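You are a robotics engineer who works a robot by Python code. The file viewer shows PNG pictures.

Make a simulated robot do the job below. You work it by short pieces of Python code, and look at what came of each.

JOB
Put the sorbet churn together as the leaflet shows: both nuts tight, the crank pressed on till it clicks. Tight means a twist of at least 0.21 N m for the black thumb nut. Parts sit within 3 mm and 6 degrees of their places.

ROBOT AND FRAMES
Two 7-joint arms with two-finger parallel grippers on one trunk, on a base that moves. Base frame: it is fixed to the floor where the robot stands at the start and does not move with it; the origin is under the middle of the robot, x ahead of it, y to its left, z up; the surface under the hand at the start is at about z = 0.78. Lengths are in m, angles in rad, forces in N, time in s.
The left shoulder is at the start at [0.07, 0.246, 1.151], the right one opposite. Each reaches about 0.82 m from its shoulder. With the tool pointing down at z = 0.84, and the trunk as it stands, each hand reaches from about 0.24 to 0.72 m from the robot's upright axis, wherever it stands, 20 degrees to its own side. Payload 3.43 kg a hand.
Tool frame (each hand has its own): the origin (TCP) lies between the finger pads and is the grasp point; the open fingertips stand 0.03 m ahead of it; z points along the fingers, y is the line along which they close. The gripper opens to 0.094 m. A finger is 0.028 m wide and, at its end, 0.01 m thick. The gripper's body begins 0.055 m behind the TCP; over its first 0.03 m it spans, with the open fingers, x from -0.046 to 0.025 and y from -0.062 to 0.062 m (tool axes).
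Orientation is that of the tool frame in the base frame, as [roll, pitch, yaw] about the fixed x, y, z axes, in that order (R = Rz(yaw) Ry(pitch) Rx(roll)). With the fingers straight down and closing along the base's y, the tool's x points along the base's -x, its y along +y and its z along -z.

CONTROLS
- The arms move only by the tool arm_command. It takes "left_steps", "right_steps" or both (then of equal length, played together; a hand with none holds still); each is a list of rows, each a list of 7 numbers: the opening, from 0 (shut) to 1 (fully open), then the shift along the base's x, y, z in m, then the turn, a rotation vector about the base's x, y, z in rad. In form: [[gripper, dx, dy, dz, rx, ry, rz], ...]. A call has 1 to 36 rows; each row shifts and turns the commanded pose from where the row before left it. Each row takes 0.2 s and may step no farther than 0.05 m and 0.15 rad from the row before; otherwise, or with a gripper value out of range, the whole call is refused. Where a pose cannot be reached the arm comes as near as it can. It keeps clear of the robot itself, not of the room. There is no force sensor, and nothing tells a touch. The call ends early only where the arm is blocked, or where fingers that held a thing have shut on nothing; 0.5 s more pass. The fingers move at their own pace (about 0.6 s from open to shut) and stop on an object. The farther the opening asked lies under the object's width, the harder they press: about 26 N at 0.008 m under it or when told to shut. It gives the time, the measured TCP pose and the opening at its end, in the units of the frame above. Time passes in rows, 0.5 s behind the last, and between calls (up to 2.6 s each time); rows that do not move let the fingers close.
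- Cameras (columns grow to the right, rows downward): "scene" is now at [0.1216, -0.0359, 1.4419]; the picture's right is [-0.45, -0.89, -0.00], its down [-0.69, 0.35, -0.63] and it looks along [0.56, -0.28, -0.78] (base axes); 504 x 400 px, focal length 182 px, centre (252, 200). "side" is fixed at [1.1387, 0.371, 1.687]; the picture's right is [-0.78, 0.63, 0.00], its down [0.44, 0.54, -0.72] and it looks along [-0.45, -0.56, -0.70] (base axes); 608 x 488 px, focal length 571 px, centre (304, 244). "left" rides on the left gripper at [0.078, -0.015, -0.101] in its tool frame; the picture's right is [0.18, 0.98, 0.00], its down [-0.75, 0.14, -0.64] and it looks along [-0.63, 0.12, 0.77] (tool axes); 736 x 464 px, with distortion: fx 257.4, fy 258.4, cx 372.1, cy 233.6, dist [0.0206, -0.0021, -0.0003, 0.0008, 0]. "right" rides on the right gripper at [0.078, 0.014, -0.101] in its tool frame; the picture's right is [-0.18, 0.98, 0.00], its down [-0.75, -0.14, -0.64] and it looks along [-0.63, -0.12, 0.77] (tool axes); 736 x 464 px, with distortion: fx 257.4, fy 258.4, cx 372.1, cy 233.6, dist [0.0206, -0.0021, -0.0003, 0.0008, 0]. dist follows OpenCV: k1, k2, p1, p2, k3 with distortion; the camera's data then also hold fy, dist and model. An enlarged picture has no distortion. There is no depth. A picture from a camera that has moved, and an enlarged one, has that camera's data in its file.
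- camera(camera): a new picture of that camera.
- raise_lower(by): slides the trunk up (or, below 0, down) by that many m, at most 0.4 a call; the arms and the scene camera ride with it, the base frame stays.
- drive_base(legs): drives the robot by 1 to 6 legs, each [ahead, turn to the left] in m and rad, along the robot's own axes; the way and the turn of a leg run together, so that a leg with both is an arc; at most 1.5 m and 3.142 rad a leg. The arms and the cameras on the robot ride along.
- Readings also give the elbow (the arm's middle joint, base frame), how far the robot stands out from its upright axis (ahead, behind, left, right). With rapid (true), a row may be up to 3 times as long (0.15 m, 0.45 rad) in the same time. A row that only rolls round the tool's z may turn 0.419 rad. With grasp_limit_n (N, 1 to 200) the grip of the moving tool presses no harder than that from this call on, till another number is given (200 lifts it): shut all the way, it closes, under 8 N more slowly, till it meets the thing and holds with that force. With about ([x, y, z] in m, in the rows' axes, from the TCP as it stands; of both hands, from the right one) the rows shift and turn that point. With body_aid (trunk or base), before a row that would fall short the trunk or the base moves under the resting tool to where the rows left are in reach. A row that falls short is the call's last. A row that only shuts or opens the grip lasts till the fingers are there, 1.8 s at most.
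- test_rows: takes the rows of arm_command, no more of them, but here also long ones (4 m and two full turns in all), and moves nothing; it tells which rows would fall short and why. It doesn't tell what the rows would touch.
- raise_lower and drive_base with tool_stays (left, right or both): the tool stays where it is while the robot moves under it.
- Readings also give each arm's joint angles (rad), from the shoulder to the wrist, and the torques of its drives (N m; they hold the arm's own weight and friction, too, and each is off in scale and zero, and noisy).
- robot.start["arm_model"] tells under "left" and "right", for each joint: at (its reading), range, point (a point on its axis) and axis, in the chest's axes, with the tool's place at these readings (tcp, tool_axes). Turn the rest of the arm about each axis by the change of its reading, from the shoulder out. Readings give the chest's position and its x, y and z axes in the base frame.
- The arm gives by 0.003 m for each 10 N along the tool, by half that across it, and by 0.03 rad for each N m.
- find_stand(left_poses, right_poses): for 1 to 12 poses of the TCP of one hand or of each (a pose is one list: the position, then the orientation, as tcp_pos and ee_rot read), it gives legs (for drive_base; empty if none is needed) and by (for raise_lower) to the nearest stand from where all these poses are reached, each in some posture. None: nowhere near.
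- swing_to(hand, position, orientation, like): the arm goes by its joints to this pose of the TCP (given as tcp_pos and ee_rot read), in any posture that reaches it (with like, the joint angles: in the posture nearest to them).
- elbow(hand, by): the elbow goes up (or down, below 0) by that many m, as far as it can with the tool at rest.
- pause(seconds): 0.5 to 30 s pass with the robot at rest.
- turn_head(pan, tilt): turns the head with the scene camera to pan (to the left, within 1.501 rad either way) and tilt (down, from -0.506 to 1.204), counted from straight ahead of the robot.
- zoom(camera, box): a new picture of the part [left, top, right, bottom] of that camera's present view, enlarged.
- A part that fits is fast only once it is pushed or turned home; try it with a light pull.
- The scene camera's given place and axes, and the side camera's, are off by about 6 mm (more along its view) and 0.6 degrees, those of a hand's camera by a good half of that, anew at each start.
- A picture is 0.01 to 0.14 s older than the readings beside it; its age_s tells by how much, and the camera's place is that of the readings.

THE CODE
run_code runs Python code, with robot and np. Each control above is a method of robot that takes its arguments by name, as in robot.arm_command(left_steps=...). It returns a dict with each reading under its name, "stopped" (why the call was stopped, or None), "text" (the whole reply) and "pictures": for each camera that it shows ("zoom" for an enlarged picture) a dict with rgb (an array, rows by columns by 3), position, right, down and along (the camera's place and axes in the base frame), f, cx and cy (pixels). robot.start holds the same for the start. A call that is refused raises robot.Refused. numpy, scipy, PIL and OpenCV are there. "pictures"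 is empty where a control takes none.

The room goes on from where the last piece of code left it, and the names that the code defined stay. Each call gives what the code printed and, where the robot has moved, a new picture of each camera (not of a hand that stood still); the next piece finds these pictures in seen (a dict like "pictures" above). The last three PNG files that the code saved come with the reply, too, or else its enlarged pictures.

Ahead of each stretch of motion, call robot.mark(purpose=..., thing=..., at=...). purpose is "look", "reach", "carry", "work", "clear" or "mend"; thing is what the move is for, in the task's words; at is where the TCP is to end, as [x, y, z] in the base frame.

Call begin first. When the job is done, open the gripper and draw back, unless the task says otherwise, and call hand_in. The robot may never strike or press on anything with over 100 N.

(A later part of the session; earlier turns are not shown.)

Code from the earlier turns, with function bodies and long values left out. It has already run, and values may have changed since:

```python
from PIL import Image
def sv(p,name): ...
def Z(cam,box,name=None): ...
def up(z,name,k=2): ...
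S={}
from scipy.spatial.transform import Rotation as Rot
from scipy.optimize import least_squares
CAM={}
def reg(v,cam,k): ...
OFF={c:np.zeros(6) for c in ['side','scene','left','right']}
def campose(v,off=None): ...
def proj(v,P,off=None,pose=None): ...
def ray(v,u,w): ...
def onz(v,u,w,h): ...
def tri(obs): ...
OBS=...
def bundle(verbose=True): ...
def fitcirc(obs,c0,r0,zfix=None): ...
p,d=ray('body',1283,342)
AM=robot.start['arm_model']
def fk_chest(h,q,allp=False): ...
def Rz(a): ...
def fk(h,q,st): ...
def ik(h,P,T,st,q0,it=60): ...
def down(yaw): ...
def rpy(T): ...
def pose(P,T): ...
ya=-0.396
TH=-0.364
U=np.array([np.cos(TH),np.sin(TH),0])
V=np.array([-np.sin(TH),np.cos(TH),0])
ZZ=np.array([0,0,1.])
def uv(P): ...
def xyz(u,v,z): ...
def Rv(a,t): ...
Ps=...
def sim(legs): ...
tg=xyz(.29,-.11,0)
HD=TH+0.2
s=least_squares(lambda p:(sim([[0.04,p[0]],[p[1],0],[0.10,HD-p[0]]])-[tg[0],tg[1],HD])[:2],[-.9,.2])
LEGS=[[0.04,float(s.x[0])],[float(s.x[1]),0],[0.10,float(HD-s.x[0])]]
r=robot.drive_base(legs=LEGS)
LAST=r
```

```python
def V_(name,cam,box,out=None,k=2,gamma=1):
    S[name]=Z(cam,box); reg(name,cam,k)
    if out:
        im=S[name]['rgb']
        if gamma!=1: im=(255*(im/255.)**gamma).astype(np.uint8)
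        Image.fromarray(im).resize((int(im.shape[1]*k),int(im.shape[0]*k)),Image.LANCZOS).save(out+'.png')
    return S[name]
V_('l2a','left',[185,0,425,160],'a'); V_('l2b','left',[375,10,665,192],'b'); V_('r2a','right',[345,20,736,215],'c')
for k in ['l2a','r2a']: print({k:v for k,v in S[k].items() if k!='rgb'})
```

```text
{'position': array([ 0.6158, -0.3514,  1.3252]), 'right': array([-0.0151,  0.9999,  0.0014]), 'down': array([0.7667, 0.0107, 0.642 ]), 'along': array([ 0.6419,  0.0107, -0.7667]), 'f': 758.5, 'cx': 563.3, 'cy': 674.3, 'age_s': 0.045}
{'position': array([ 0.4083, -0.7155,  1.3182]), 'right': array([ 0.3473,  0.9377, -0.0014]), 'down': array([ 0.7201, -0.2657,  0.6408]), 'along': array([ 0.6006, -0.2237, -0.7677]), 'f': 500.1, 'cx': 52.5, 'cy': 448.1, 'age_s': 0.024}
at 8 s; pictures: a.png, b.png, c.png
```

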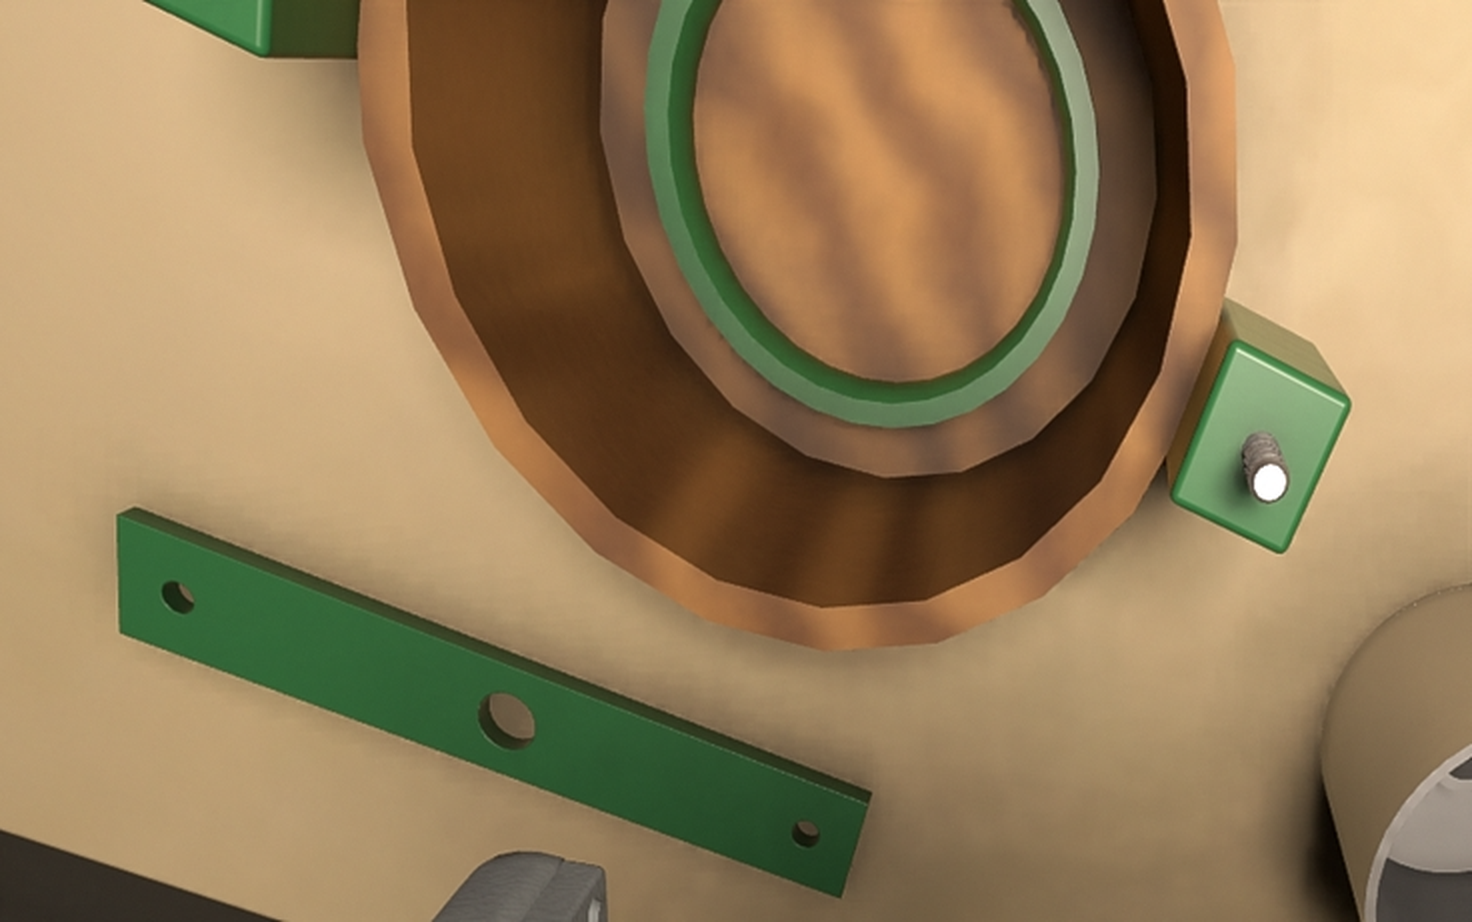

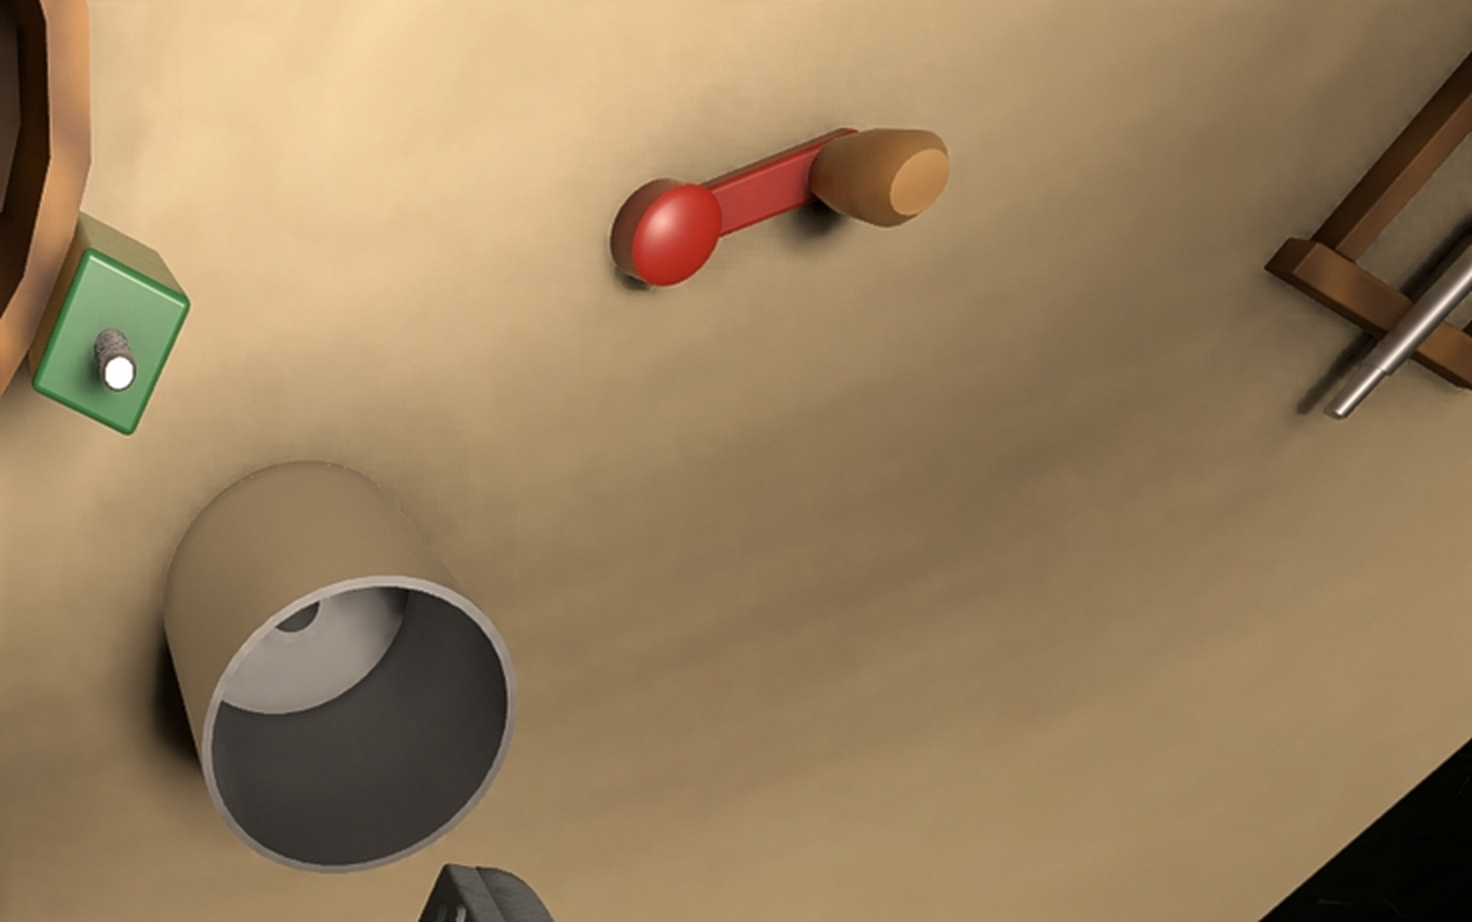

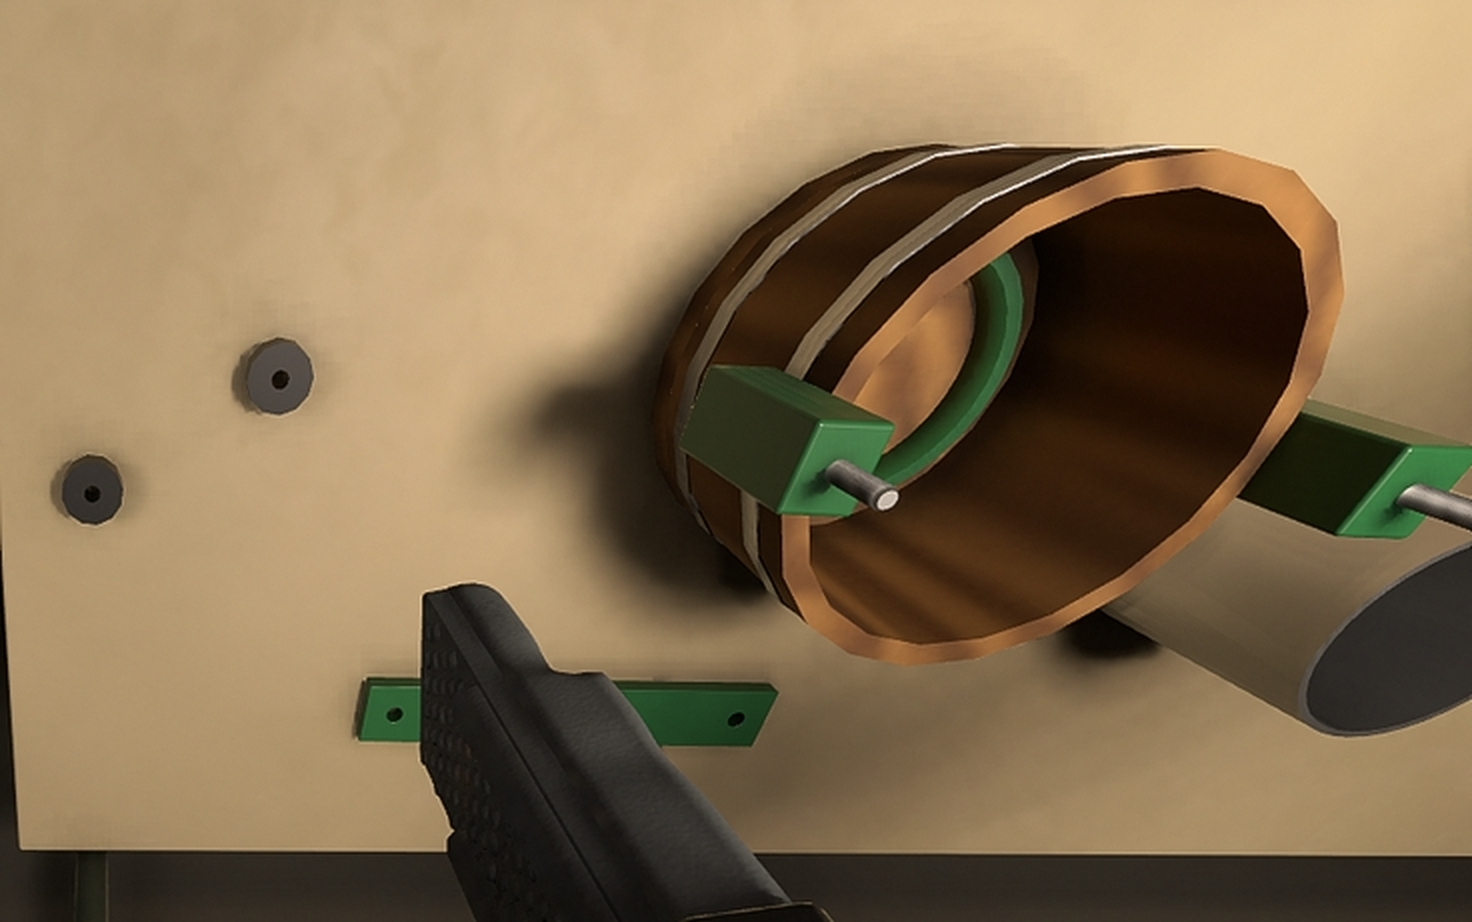

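```python
V_('s2a','scene',[192,200,282,275],'a',2.5); V_('s2b','scene',[240,190,324,257],'b',2.5); V_('s2c','scene',[120,215,235,310],'c',2.5)
```

```text
at 8 s; pictures: a.png, b.png, c.png
```

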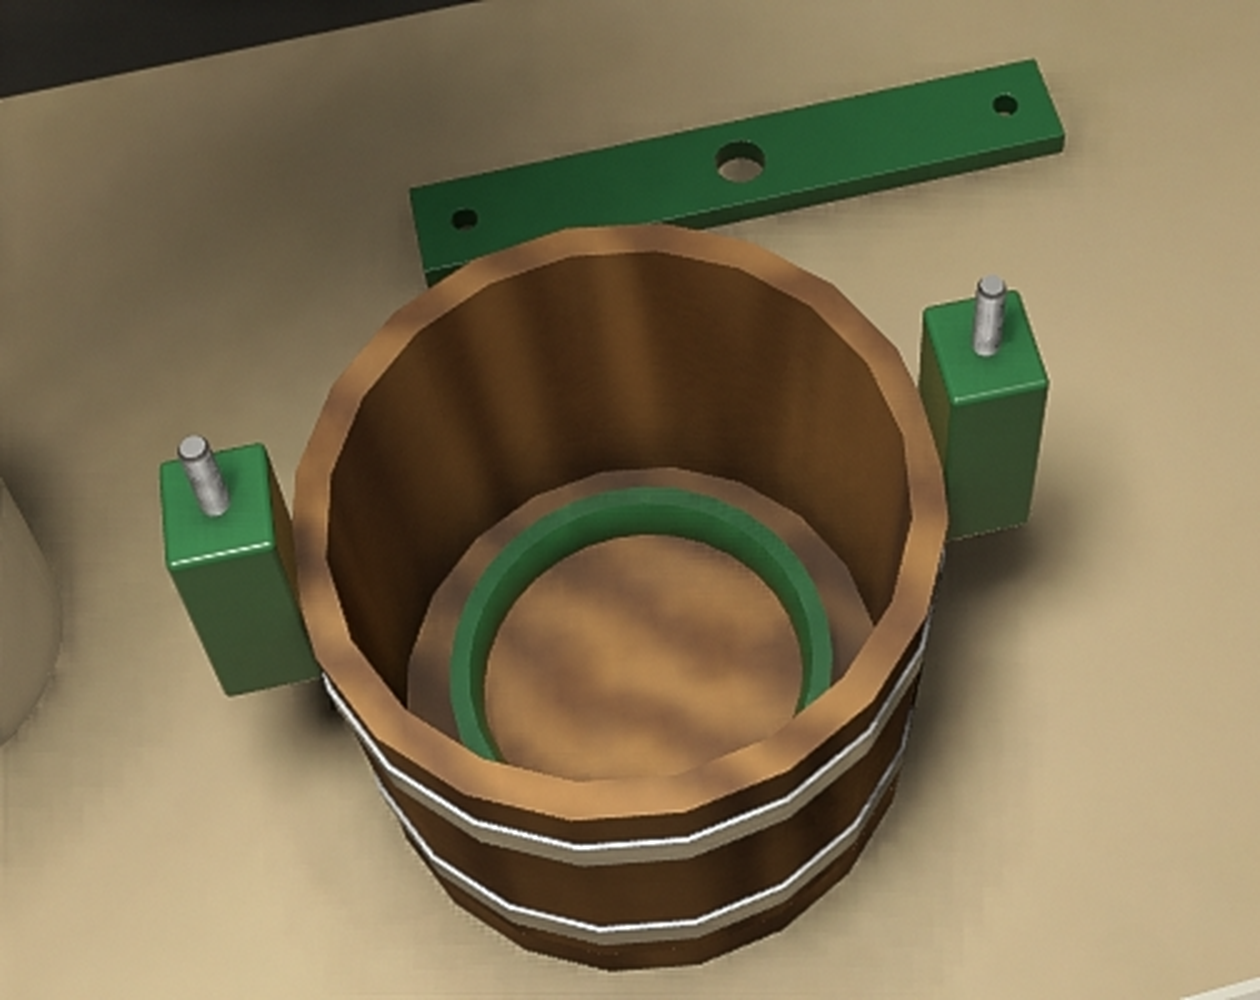

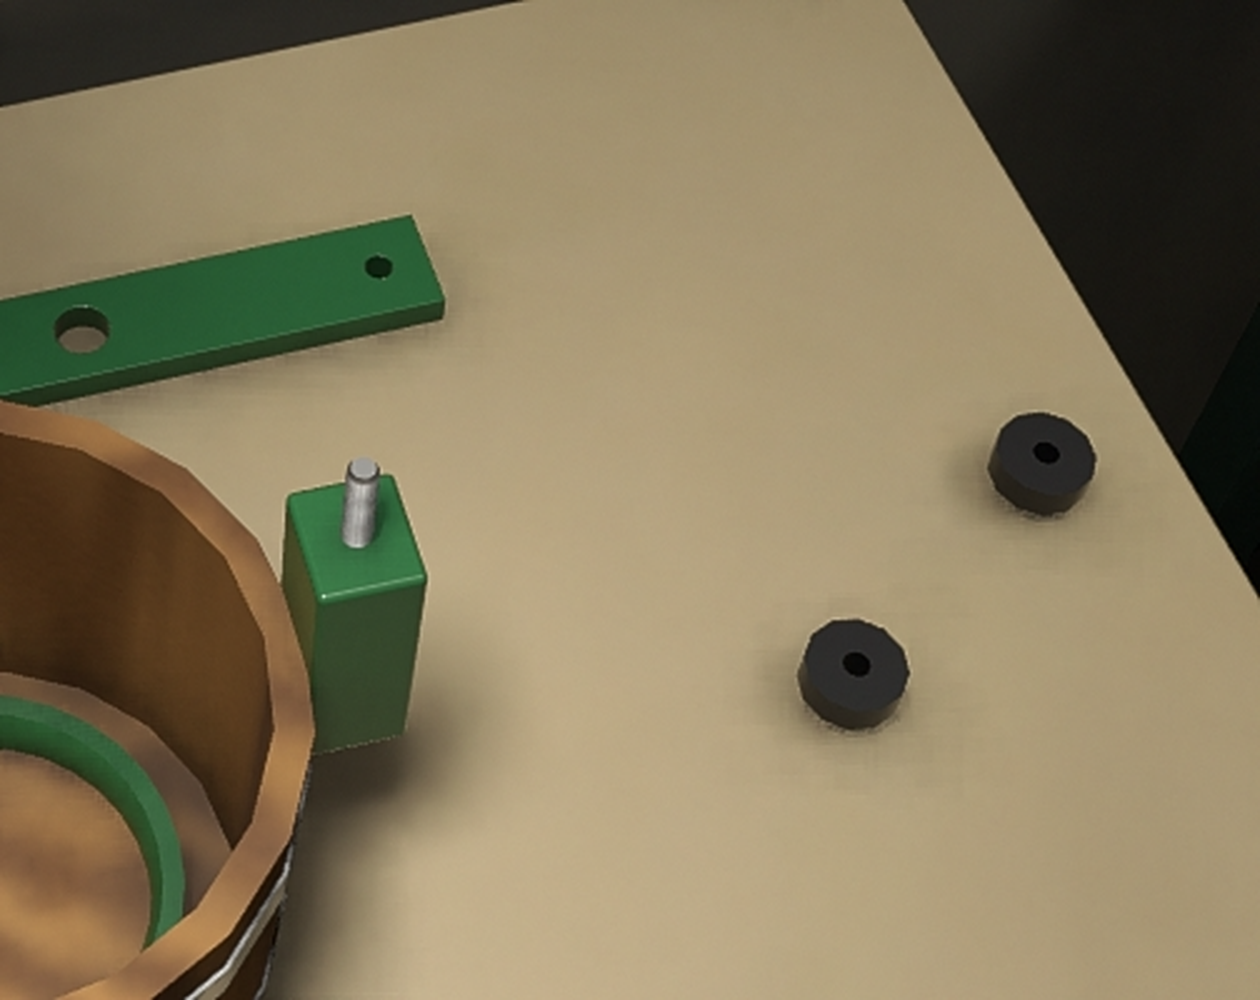

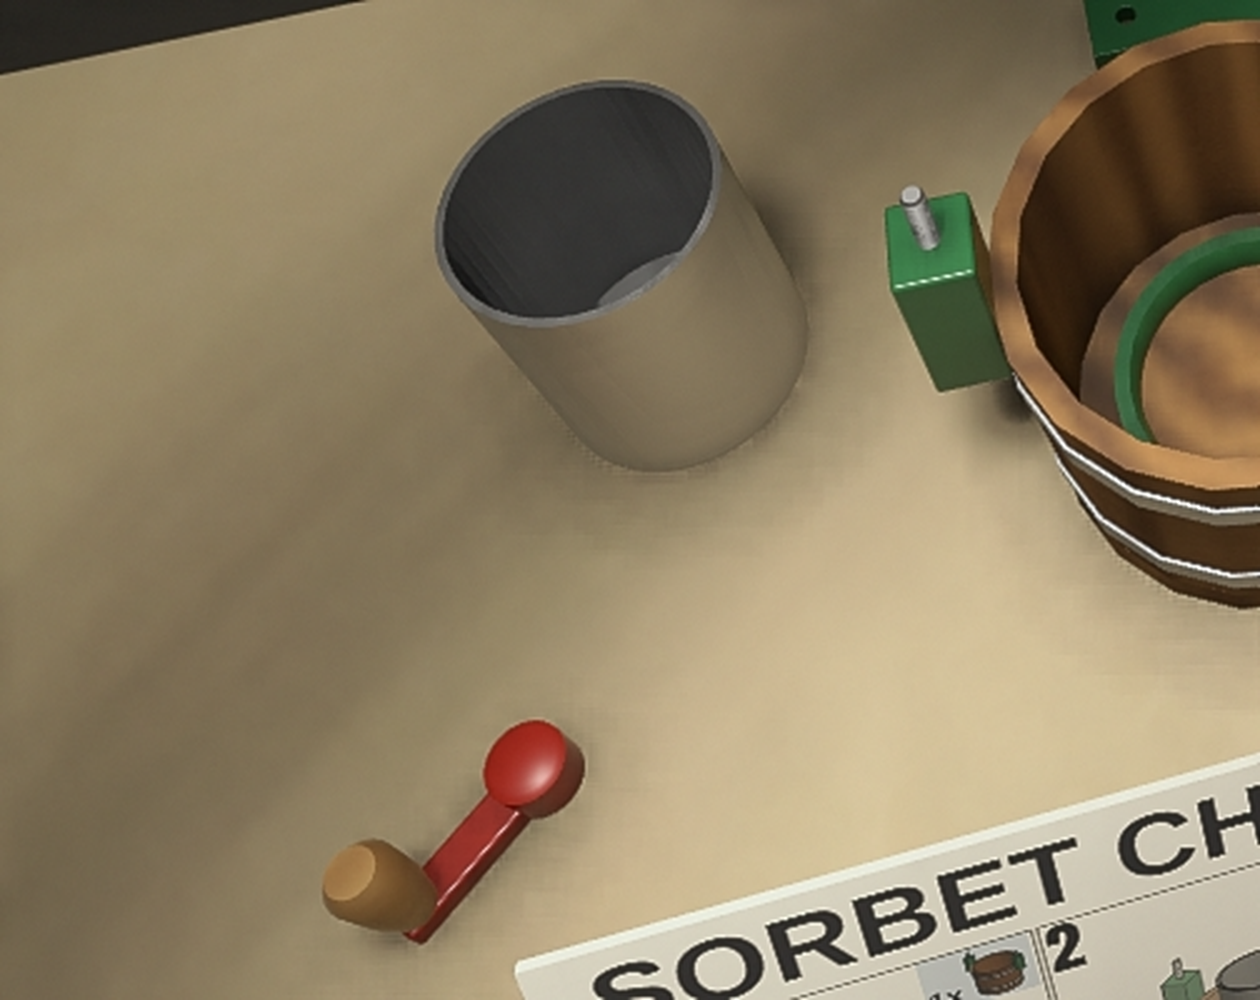

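```python
def add(n,*o): OBS.setdefault(n,[]).extend(o)
add('studL',('l2a',1269.5,482.5),('s2a',194,447))
add('studR',('r2a',887,499),('s2a',992,285))
add('studLb',('s2a',216,503),('l2a',1261,454))
add('studRb',('s2a',987,345))
add('hub',('l2b',676.5,234.5),('s2c',526,763))
add('knob',('l2b',918.5,181.5),('s2c',349,873))
add('dtip',('l2b',1336,413))
add('leafTL',('s2c',517,967))
add('bR',('tub',94,486),('l2a',178,597),('r2a',394.5,714.5),('s2a',1005.5,104.5))
add('bM',('tub',133,667),('l2a',507,720),('s2a',740,161.5))
add('bL',('tub',176,869),('l2a',806,833.5),('r2a',736.5,719),('s2a',464.5,218))
add('bc1',('tub',39,467),('l2a',120,632),('r2a',358,740),('s2a',1034,59))
add('bc2',('tub',129,918),('l2a',840,898),('r2a',752,746),('s2a',410,189))
add('nutA',('tub',520,237),('r2a',280.5,379.5),('s2b',857,664))
add('nutB',('tub',345,138),('r2a',92,494),('s2b',1046.5,452.5))
PO={}
def pkey(v): return (CAM[v][0],)+tuple(np.round(S[v]['position'],4))+tuple(np.round(S[v]['along'],4))
def campose(v,off=None,po=None):
    z=S[v]; c,k=CAM[v]
    o=(OFF[c] if off is None else off[c])+(PO if po is None else po).get(pkey(v),0)
    R=np.array([z['right'],z['down'],z['along']]).T
    U_,_,Vt=np.linalg.svd(R); R=U_@Vt
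    return np.array(z['position'])+R@o[:3],R@Rot.from_rotvec(o[3:]).as_matrix()
def bundle(verbose=True,sp=0.0007,sr=0.001):
    names=[n for n in OBS if len(OBS[n])>1]; cams=list(OFF)
    views=sorted(set(o[0] for n in names for o in OBS[n]))
    keys=sorted(set(pkey(v) for v in views if CAM[v][0]!='side'))
    x0=np.concatenate([OFF[c] for c in cams]+[PO.get(k,np.zeros(6)) for k in keys]+[tri(OBS[n])[0] for n in names]); n0=6*(len(cams)+len(keys))
    by={v:[(j,u,w) for j,n in enumerate(names) for vv,u,w in OBS[n] if vv==v] for v in views}
    def res(x):
        off={c:x[6*i:6*i+6] for i,c in enumerate(cams)}; po={k:x[24+6*i:30+6*i] for i,k in enumerate(keys)}; r=[]
        for c in cams:
            s=1 if c in('side','scene') else 0.55
            r+=list(off[c]/(s*np.array([.004,.004,.006,.007,.007,.007])))
        for k in keys: r+=list(po[k]/np.array([sp]*3+[sr]*3))
        Pts=x[n0:].reshape(-1,3)
        for v in views:
            ps=campose(v,off,po); a=np.array(by[v]); P=Pts[a[:,0].astype(int)]
            sig=np.hypot(1.0,S[v]['f']*CAM[v][1]*0.0002/np.linalg.norm(P-ps[0],axis=1))
            r+=list(((proj(v,P,pose=ps)-a[:,1:])/sig[:,None]).ravel())
        return np.array(r)
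    s=least_squares(res,x0,loss='soft_l1',x_scale=0.01,max_nfev=40)
    for i,c in enumerate(cams): OFF[c]=s.x[6*i:6*i+6]
    for i,k in enumerate(keys): PO[k]=s.x[24+6*i:30+6*i]
    PT={n:s.x[n0+3*j:][:3] for j,n in enumerate(names)}
    print('cost',s.cost,len(s.fun)-len(x0))
    if verbose:
        for c in cams: print(c,OFF[c])
        for k in keys: print(k[:2],PO[k])
        for n in names: print(n,PT[n],[float(e) for e in tri(OBS[n])[1]])
    return PT
PT=bundle(False,1e-5,1e-5)
PT=bundle()
```

```text
cost 48.86889725698778 100
cost 27.491976725161578 100
side [ 0.0012  0.0013  0.0011 -0.0046 -0.0041  0.0045]
scene [ 0.0055  0.0024  0.0082 -0.0009  0.002  -0.0058]
left [ 0.0026  0.0001  0.0034 -0.001  -0.0051  0.0018]
right [-0.0015  0.0024 -0.006   0.0005  0.0026  0.0026]
('left', np.float64(0.4013)) [0.0005 0.0001 0.0001 0.0002 0.0004 0.0004]
('left', np.float64(0.6158)) [-0.0003 -0.0001  0.     -0.0003 -0.0007 -0.0002]
('right', np.float64(0.2577)) [-0.0003  0.0004 -0.0001 -0.0002  0.0001 -0.    ]
('right', np.float64(0.4083)) [ 0.0002 -0.0002 -0.0001  0.0002  0.      0.0002]
('scene', np.float64(0.1216)) [ 0.0003  0.0001 -0.      0.0004 -0.0002 -0.0002]
('scene', np.float64(0.3472)) [-0.0002 -0.      0.0001 -0.0004  0.0002  0.0001]
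studL [ 0.6779 -0.3215  0.9906] [0.2, 0.13, 0.17, 0.13, 0.22]
studR [ 0.5981 -0.5135  0.9903] [0.18, 0.14, 0.03, 0.07]
studLb [ 0.6779 -0.3214  0.961 ] [0.1, 0.31, 0.23, 0.11, 0.26]
studRb [ 0.5975 -0.5135  0.9611] [0.18, 0.14, 0.27]
lid [ 0.2781 -0.6093  0.8102] [0.26, 0.35, 0.1]
hub [ 0.6704 -0.1255  0.8002] [0.1, 0.1, 0.23, 0.04, 0.23]
knob [ 0.6523 -0.0769  0.8433] [0.09, 0.33, 0.42, 0.22, 0.3]
bush [ 0.4698 -0.0073  0.7996] [0.31, 0.36, 0.12, 0.32]
leafTL [ 0.5228 -0.158   1.0438] [0.12, 0.15, 0.1, 0.05]
leafTR [ 0.3709 -0.5489  1.0446] [0.43, 0.53, 0.17]
leafBL [ 0.3815 -0.1041  0.784 ] [0.44, 0.64, 0.6]
foot [ 0.5606 -0.1725  0.7823] [0.23, 0.23]
frTL [ 0.505 -0.161  1.017] [0.35, 0.25, 0.15]
frTR [ 0.3601 -0.5362  1.0169] [0.13, 0.13]
dtip [0.7206 0.1261 0.7993] [0.24, 0.53, 0.46, 0.23]
dbot [0.5351 0.1962 0.7994] [0.8, 0.54, 0.28]
rk2 [0.555  0.2417 0.7936] [0.04, 0.2, 0.21]
bR [ 0.7506 -0.6561  0.7905] [0.09, 0.18, 0.05, 0.21]
bM [ 0.7882 -0.5592  0.7905] [0.09, 0.17, 0.1]
bL [ 0.8261 -0.4623  0.7909] [0.16, 0.11, 0.19, 0.41]
bc1 [ 0.7614 -0.6795  0.79  ] [0.3, 0.07, 0.45, 0.54]
bc2 [ 0.8497 -0.4527  0.7908] [0.33, 0.3, 0.12, 0.25]
nutA [ 0.545  -0.6765  0.7973] [0.02, 0.08, 0.08]
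nutB [ 0.5636 -0.7802  0.797 ] [0.14, 0.18, 0.05]
at 8 s; pictures: none, as the robot has not moved
```

```python
import cv2
from scipy.ndimage import map_coordinates, gaussian_filter
def circ(c,r,n=ZZ,a=None):
    n=np.array(n,float); n/=np.linalg.norm(n); e1=np.cross(V,n); 
    if np.linalg.norm(e1)<.2: e1=np.cross(U,n)
    e1/=np.linalg.norm(e1); e2=np.cross(n,e1)
    if a is None: a=np.linspace(0,2*np.pi,90,endpoint=False)
    return np.array(c)+r*(np.cos(a)[:,None]*e1+np.sin(a)[:,None]*e2)
def img(v,gamma=1):
    k=CAM[v][1]; im=S[v]['rgb']
    if gamma!=1: im=(255*(im/255.)**gamma).astype(np.uint8)
    return np.array(Image.fromarray(im).resize((int(im.shape[1]*k),int(im.shape[0]*k)),Image.LANCZOS))
def overlay(v,out,sets,gamma=1):
    im=img(v,gamma); cols=[(255,0,0),(0,255,255),(255,255,0),(255,0,255),(0,255,0),(0,0,255)]
    for i,P in enumerate(sets):
        for p in np.atleast_2d(proj(v,np.array(P))):
            if np.all(np.abs(p)<5000): cv2.circle(im,(int((p[0]-.5)*16),int((p[1]-.5)*16)),24,cols[i%6],-1,cv2.LINE_AA,4)
    Image.fromarray(im).save(out+'.png')
C=(PT['studL']+PT['studR']+PT['studLb']+PT['studRb'])/4; print('C',C)
print('can top',fitcirc([('can',96,235),('can',467,215),('can',290,88),('can',270,371),('s_tub',230,346),('s_tub',333,412),('s_tub',200,498),('l2b',202,745),('l2b',517,703),('l2b',385,576),('l2b',333,873),('s2c',436,232),('s2c',721,170),('s2c',610,80),('s2c',542,327)],[.79,-.23,.92],.045))
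print('can top in',fitcirc([('can',105,235),('can',456,215),('can',290,98),('can',270,361),('l2b',211,745),('l2b',508,703),('l2b',385,587),('l2b',333,865),('s2c',443,232),('s2c',713,170),('s2c',610,86),('s2c',542,318)],[.79,-.23,.92],.045))
print('can bottom',fitcirc([('can',310,667),('can',420,633),('can',220,650),('l2b',310,461),('l2b',164,610),('s2c',660,472),('s2c',808,325)],[.77,-.2,.78],.045))
print('ring outer top',fitcirc([('l2a',645,108),('l2a',1099,170),('l2a',890,428),('l2a',735,350),('l2a',1033,363),('s2a',451,680),('s2a',832,665),('s2a',650,487),('s2a',510,542),('r2a',1024,310)],[.64,-.41,.8],.06))
print('ring inner top',fitcirc([('l2a',668,108),('l2a',1075,170),('l2a',890,403),('s2a',469,680),('s2a',815,665),('s2a',650,502),('r2a',1010,310)],[.64,-.41,.8],.05))
print('ring inner bottom',fitcirc([('l2a',694,120),('l2a',1064,175),('l2a',900,382),('s2a',484,690),('s2a',803,675),('s2a',650,535),('r2a',975,315)],[.64,-.41,.8],.05))
print('can floor',fitcirc([('l2b',223,702),('l2b',280,714),('l2b',340,697),('l2b',390,650),('l2b',408,595),('s2c',598,305),('s2c',630,272),('s2c',680,254)],[.79,-.23,.79],.047))
V_('l2c','left',[400,100,480,190],'a')
```

```text
C [ 0.6378 -0.4175  0.9758]
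can top (array([ 0.7939, -0.2309,  0.914 ,  0.0497]), np.float64(0.000939761081297244))
can top in (array([ 0.7941, -0.2308,  0.9138,  0.0468]), np.float64(0.0003628056325033005))
can bottom (array([ 0.7936, -0.2307,  0.7823,  0.0499]), np.float64(0.00031464085419063287))
ring outer top (array([ 0.6373, -0.4171,  0.8117,  0.0598]), np.float64(0.00042706977523839645))
ring inner top (array([ 0.637 , -0.4172,  0.8126,  0.0539]), np.float64(0.0004875813593189435))
ring inner bottom (array([ 0.6375, -0.4173,  0.7952,  0.0506]), np.float64(0.00040282959083205727))
can floor (array([ 0.7969, -0.229 ,  0.7777,  0.0471]), np.float64(0.001262859086097537))
at 8 s; pictures: a.png
```

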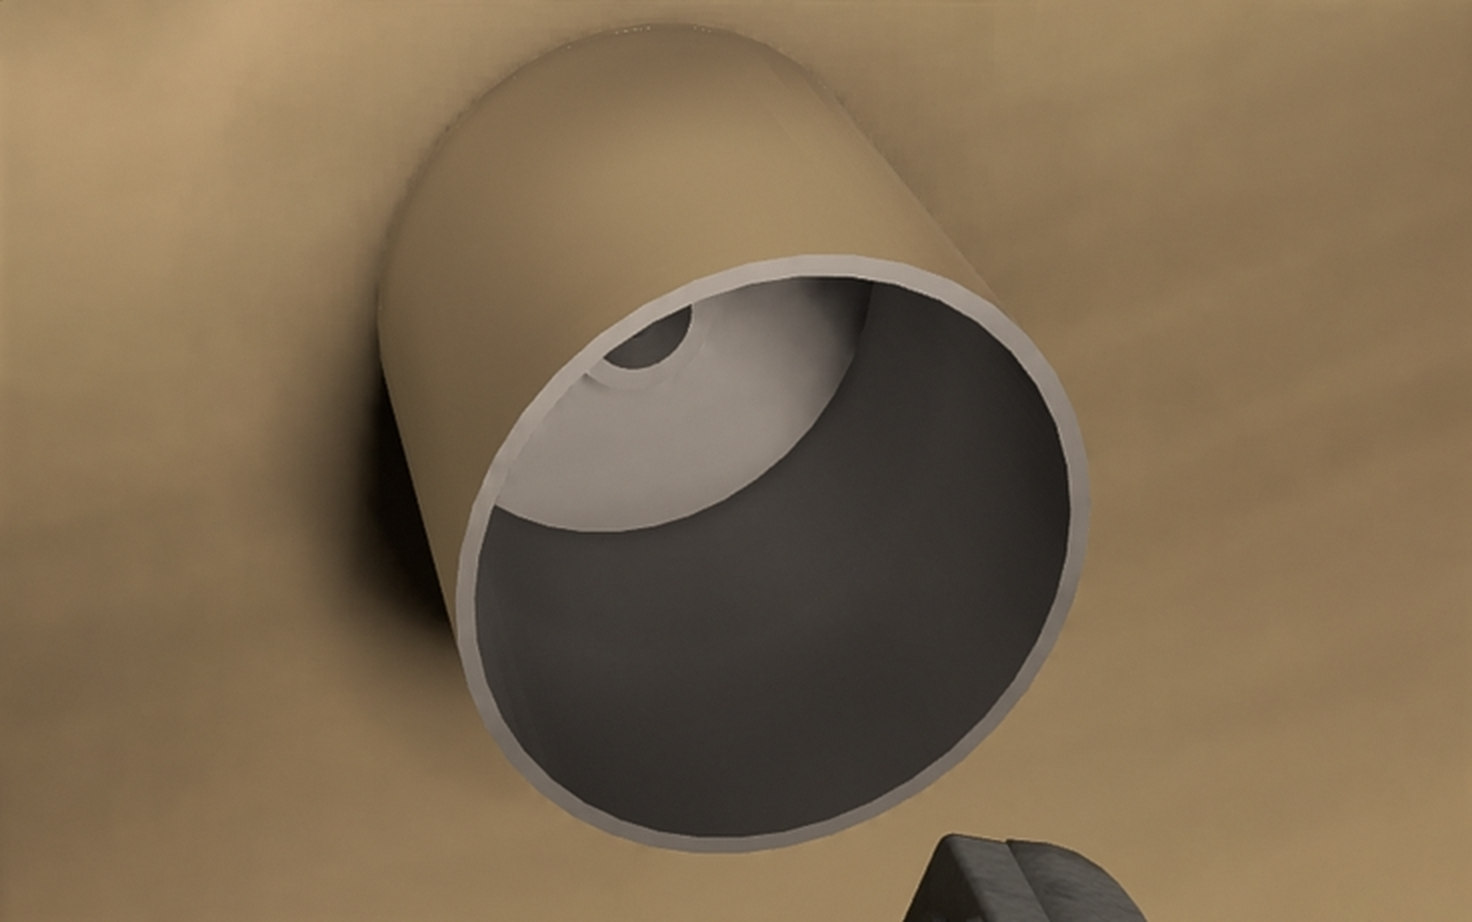

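```python
from scipy.spatial.transform import Slerp
C=np.array([0.6376,-0.4174,0]); CAN=np.array([0.7939,-0.2308,0]); SY=np.arctan2(*(PT['studL']-PT['studR'])[[1,0]])-np.pi/2; print('stud yaw',SY)
def meas(h,r=None):
    r=r or LAST; return np.array(r[h+'_tcp_pos']),Rot.from_euler('xyz',r[h+'_ee_rot']).as_matrix()
def stand():
    c=LAST['chest position']; return [c[0],c[1],-0.17,c[2]]
CMD={h:meas(h) for h in ('left','right')}; G={'left':1.0,'right':1.0}
def plan(h,wps,v=0.04,w=0.13,blend=0.04,vend=0.006,start=None,g0=None):
    """wps: (P,T or None,g or None). Smooth path with rounded corners and eased ends; returns rows and poses"""
    P0,T0=start or CMD[h]; Ps=[np.array(P0)];Ts=[T0];gs=[G[h] if g0 is None else g0]
    for P,T,g in wps: Ps.append(np.array(P,float)); Ts.append(Ts[-1] if T is None else T); gs.append(gs[-1] if g is None else g)
    d=[max(np.linalg.norm(Ps[i+1]-Ps[i])/v,Rot.from_matrix(Ts[i+1]@Ts[i].T).magnitude()/w,1e-3) for i in range(len(wps))]
    t=np.r_[0,np.cumsum(d)]; Q=Rot.from_matrix(np.array(Ts)); sl=Slerp(t,Q); Ps=np.array(Ps)
    b=min(blend/v,min(d[0],d[-1])*0.6)
    def at(s):
        bb=min(b,s,t[-1]-s); ss=np.clip(s+np.linspace(-bb,bb,11),0,t[-1])
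        return np.array([np.interp(ss,t,Ps[:,k]).mean() for k in range(3)]),sl(ss).mean().as_matrix(),float(np.interp(s,t,gs))
    sg=np.linspace(0,t[-1],400); e=min(1,vend/v)
    sp=np.minimum(1,np.minimum(np.sqrt(.04+0.6*sg),np.sqrt(e*e+0.4*(t[-1]-sg))))
    tt=np.r_[0,np.cumsum(np.diff(sg)/(.5*(sp[1:]+sp[:-1])))]; n=max(1,int(np.ceil(tt[-1])))
    rows=[];poses=[];Pp,Tp=P0,T0
    for i in range(1,n+1):
        P,T,g=at(min(t[-1],np.interp(tt[-1]*i/n,tt,sg)))
        rows.append([float(x) for x in [g,*(P-Pp),*Rot.from_matrix(T@Tp.T).as_rotvec()]]); poses.append((P,T)); Pp,Tp=P,T
    return rows,poses
def report(h):
    P,T=meas(h); r=LAST
    print(h,'t',r['clock'],'stop',r['stopped'],'P',P,'err mm',(1000*(P-CMD[h][0])).round(1),'rot err',Rot.from_matrix(T@CMD[h][1].T).as_rotvec().round(3),'w',r[h+'_gripper_width'],'\n   q',r[h+'_joint angles'],'tau',r[h+'_joint torques'],'elbow uv',uv(r[h+'_elbow']).round(3),'chest',r['chest position'][2])
def run(rows,quiet=False,**kw):
    global LAST
    n=max(len(x) for x in rows.values())
    rows={h:x+[[x[-1][0],0,0,0,0,0,0]]*(n-len(x)) for h,x in rows.items()}
    for i in range(0,n,36):
        LAST=robot.arm_command(**{h+'_steps':x[i:i+36] for h,x in rows.items()},**kw)
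        for h,x in rows.items():
            P,T=CMD[h]
            for row in x[i:i+36]: P=P+row[1:4]; T=Rot.from_rotvec(row[4:]).as_matrix()@T; G[h]=row[0]
            CMD[h]=(P,T)
        if LAST['stopped']: print(LAST['text']); raise RuntimeError('stopped')
    if not quiet:
        for h in rows: report(h)
    return LAST
def mark(p,thing,at): robot.mark(purpose=p,thing=thing,at=[float(x) for x in at])
def go(h,wps,kw={},**k): return run({h:plan(h,wps,**k)[0]},**kw)
def grip(h,g,**kw): return run({h:[[g,0,0,0,0,0,0]]},**kw)
def test(h,wps):
    P0,T0=CMD[h]; rows=[]
    for P,T,g in wps:
        T=T0 if T is None else T
        rows.append([float(x) for x in [G[h],*(np.array(P)-P0),*Rot.from_matrix(T@T0.T).as_rotvec()]]); P0,T0=np.array(P),T
    print(robot.test_rows(**{h+'_steps':rows})['text'])
rng=np.random.default_rng(0)
def sols(h,P,T,n=30):
    rg=np.array(AM[h]['range']); out=[]
    for i in range(n):
        q,e=ik(h,P,T,stand(),rng.uniform(rg[:,0],rg[:,1]),80)
        if e<5e-4: out.append(np.r_[q,uv(fk(h,q,stand())[2][3])])
    out.sort(key=lambda a:(a[5]>0,a[2]))
    return np.array(out).round(2)
print(sols('left',xyz(.585,.375,.815),Rv(V,.7)@down(TH),50))
Tc=down(0.55); gp=CAN+0.0484*Tc[:,1]; pp=C+0.0484*Tc[:,1]
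W=[(gp+ZZ*.99,Tc,.3),(gp+ZZ*.908,Tc,.3),(gp+ZZ*1.14,Tc,0),(pp+ZZ*1.14,Tc,0),(pp+ZZ*.923,Tc,0),(pp+ZZ*1.06,Tc,0)]
test('left',W+[(xyz(.65,.2,1.05),Rv(V,.3)@down(TH),.3),(xyz(.585,.375,.815),Rv(V,.7)@down(TH),.3)])
test('left',W+[(xyz(.65,.2,1.05),Rv(V,.3)@down(TH+2.2),.3),(xyz(.585,.375,.815),Rv(V,.7)@down(TH+np.pi),.3),(xyz(.6,.3,1.05),Rv(V,.3)@down(TH+np.pi),.3),(xyz(.73,-.16,1.12),Rv(V,-.87)@down(TH+np.pi),0),(xyz(.73,-.16,.955),None,0)])
```

```text
stud yaw -0.3941343097415311
[[ 1.68  0.38  0.01  1.25 -0.08 -1.3   0.15  0.56  0.3   1.25]
 [ 1.6   0.69  0.46  1.25 -0.52 -1.53  0.46  0.51  0.36  1.23]
 [ 1.51  0.79  0.68  1.25 -0.65 -1.65  0.57  0.49  0.37  1.21]
 [ 1.44  0.84  0.8   1.25 -0.71 -1.72  0.62  0.48  0.38  1.2 ]
 [ 1.25  0.93  1.15  1.25 -0.84 -1.89  0.73  0.45  0.39  1.18]
 [ 0.53  0.86  2.29  1.25 -1.07 -2.53  1.05  0.39  0.36  1.08]
 [ 0.52  0.84  2.33  1.25 -1.08 -2.55  1.07  0.39  0.36  1.08]
 [ 0.51  0.84  2.34  1.25 -1.08 -2.56  1.07  0.39  0.36  1.08]
 [ 0.41  0.76  2.54  1.25 -1.08 -2.75  1.18  0.39  0.35  1.06]
 [ 0.71 -0.33 -1.99  1.25 -2.15  2.2   1.35  0.52  0.11  1.04]
 [ 0.84 -0.37 -1.78  1.25 -2.23  2.02  1.44  0.54  0.11  1.07]
 [ 1.11 -0.37 -1.36  1.25 -2.43  1.72  1.63  0.57  0.11  1.12]
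 [ 1.37 -0.26 -0.94  1.25 -2.71  1.46  1.85  0.6   0.14  1.18]
 [ 1.44 -0.2  -0.81  1.25 -2.83  1.39  1.94  0.6   0.16  1.19]
 [ 1.44 -0.2  -0.81  1.25 -2.83  1.39  1.94  0.6   0.16  1.19]
 [ 1.44 -0.2  -0.81  1.25 -2.83  1.39  1.94  0.6   0.16  1.19]
 [ 1.64  0.12 -0.31  1.25  2.83  1.24  2.34  0.59  0.24  1.24]
 [ 1.65  0.12 -0.31  1.25  2.82  1.24  2.34  0.59  0.24  1.24]
 [ 1.65  0.12 -0.31  1.25  2.82  1.24  2.34  0.59  0.24  1.24]
 [ 1.65  0.12 -0.31  1.25  2.82  1.24  2.34  0.59  0.24  1.24]
 [ 1.68  0.31 -0.08  1.25  2.46  1.27  2.52  0.57  0.28  1.25]
 [ 1.68  0.35 -0.03  1.25  2.38  1.28  2.55  0.56  0.29  1.25]
 [ 1.05  0.96  1.47  1.25  0.84  2.05  2.58  0.43  0.39  1.15]
 [ 0.78  0.94  1.88  1.25  0.5   2.26  2.43  0.41  0.38  1.12]
 [ 0.44  0.79  2.47  1.25 -0.21  2.68  2.01  0.39  0.35  1.06]]
left hand would fall short: row 8 (row 8: joint 7 at its end (1 is at the shoulder); short by 0.295 m and 0.401 rad; another posture of the arm reaches the last pose; with body_aid the robot looks for a place from which the rows are in reach)
every row is in reach
at 8 s; pictures: scene, side
```

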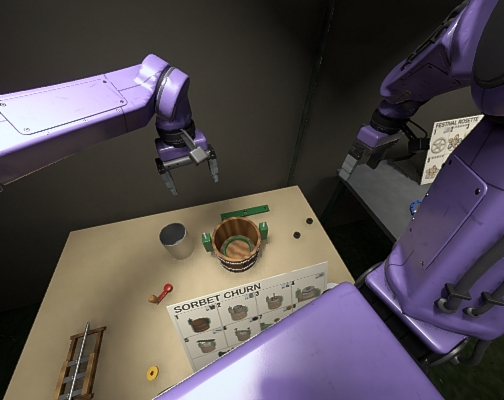

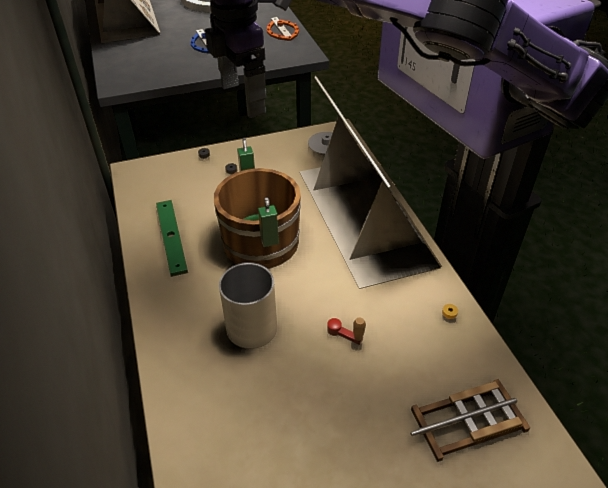

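```python
Tc=down(SY+np.pi/2); gp=CAN+0.0478*Tc[:,1]
mark('reach','can',gp+ZZ*.906)
go('left',[(gp+ZZ*1.04,Tc,.32),(gp+ZZ*.975,Tc,.32)])
V_('l3a','left',[200,20,560,270],'a'); V_('d3a','side',[190,190,370,350],'b')
```

```text
left t 11.5 stop None P [ 0.7516 -0.2139  0.9746] err mm [ 1.8 -1.5 -0.4] rot err [-0.     0.004  0.002] w 0.0303 
   q [1.801, 0.422, 1.04, 1.604, 1.414, 1.346, -1.1] tau [17.22, -0.93, 7.98, -2.02, -0.21, 0.08, 0.08] elbow uv [0.559 0.285 1.299] chest 1.2514
at 11 s; pictures: scene, left, side, a.png, b.png
```

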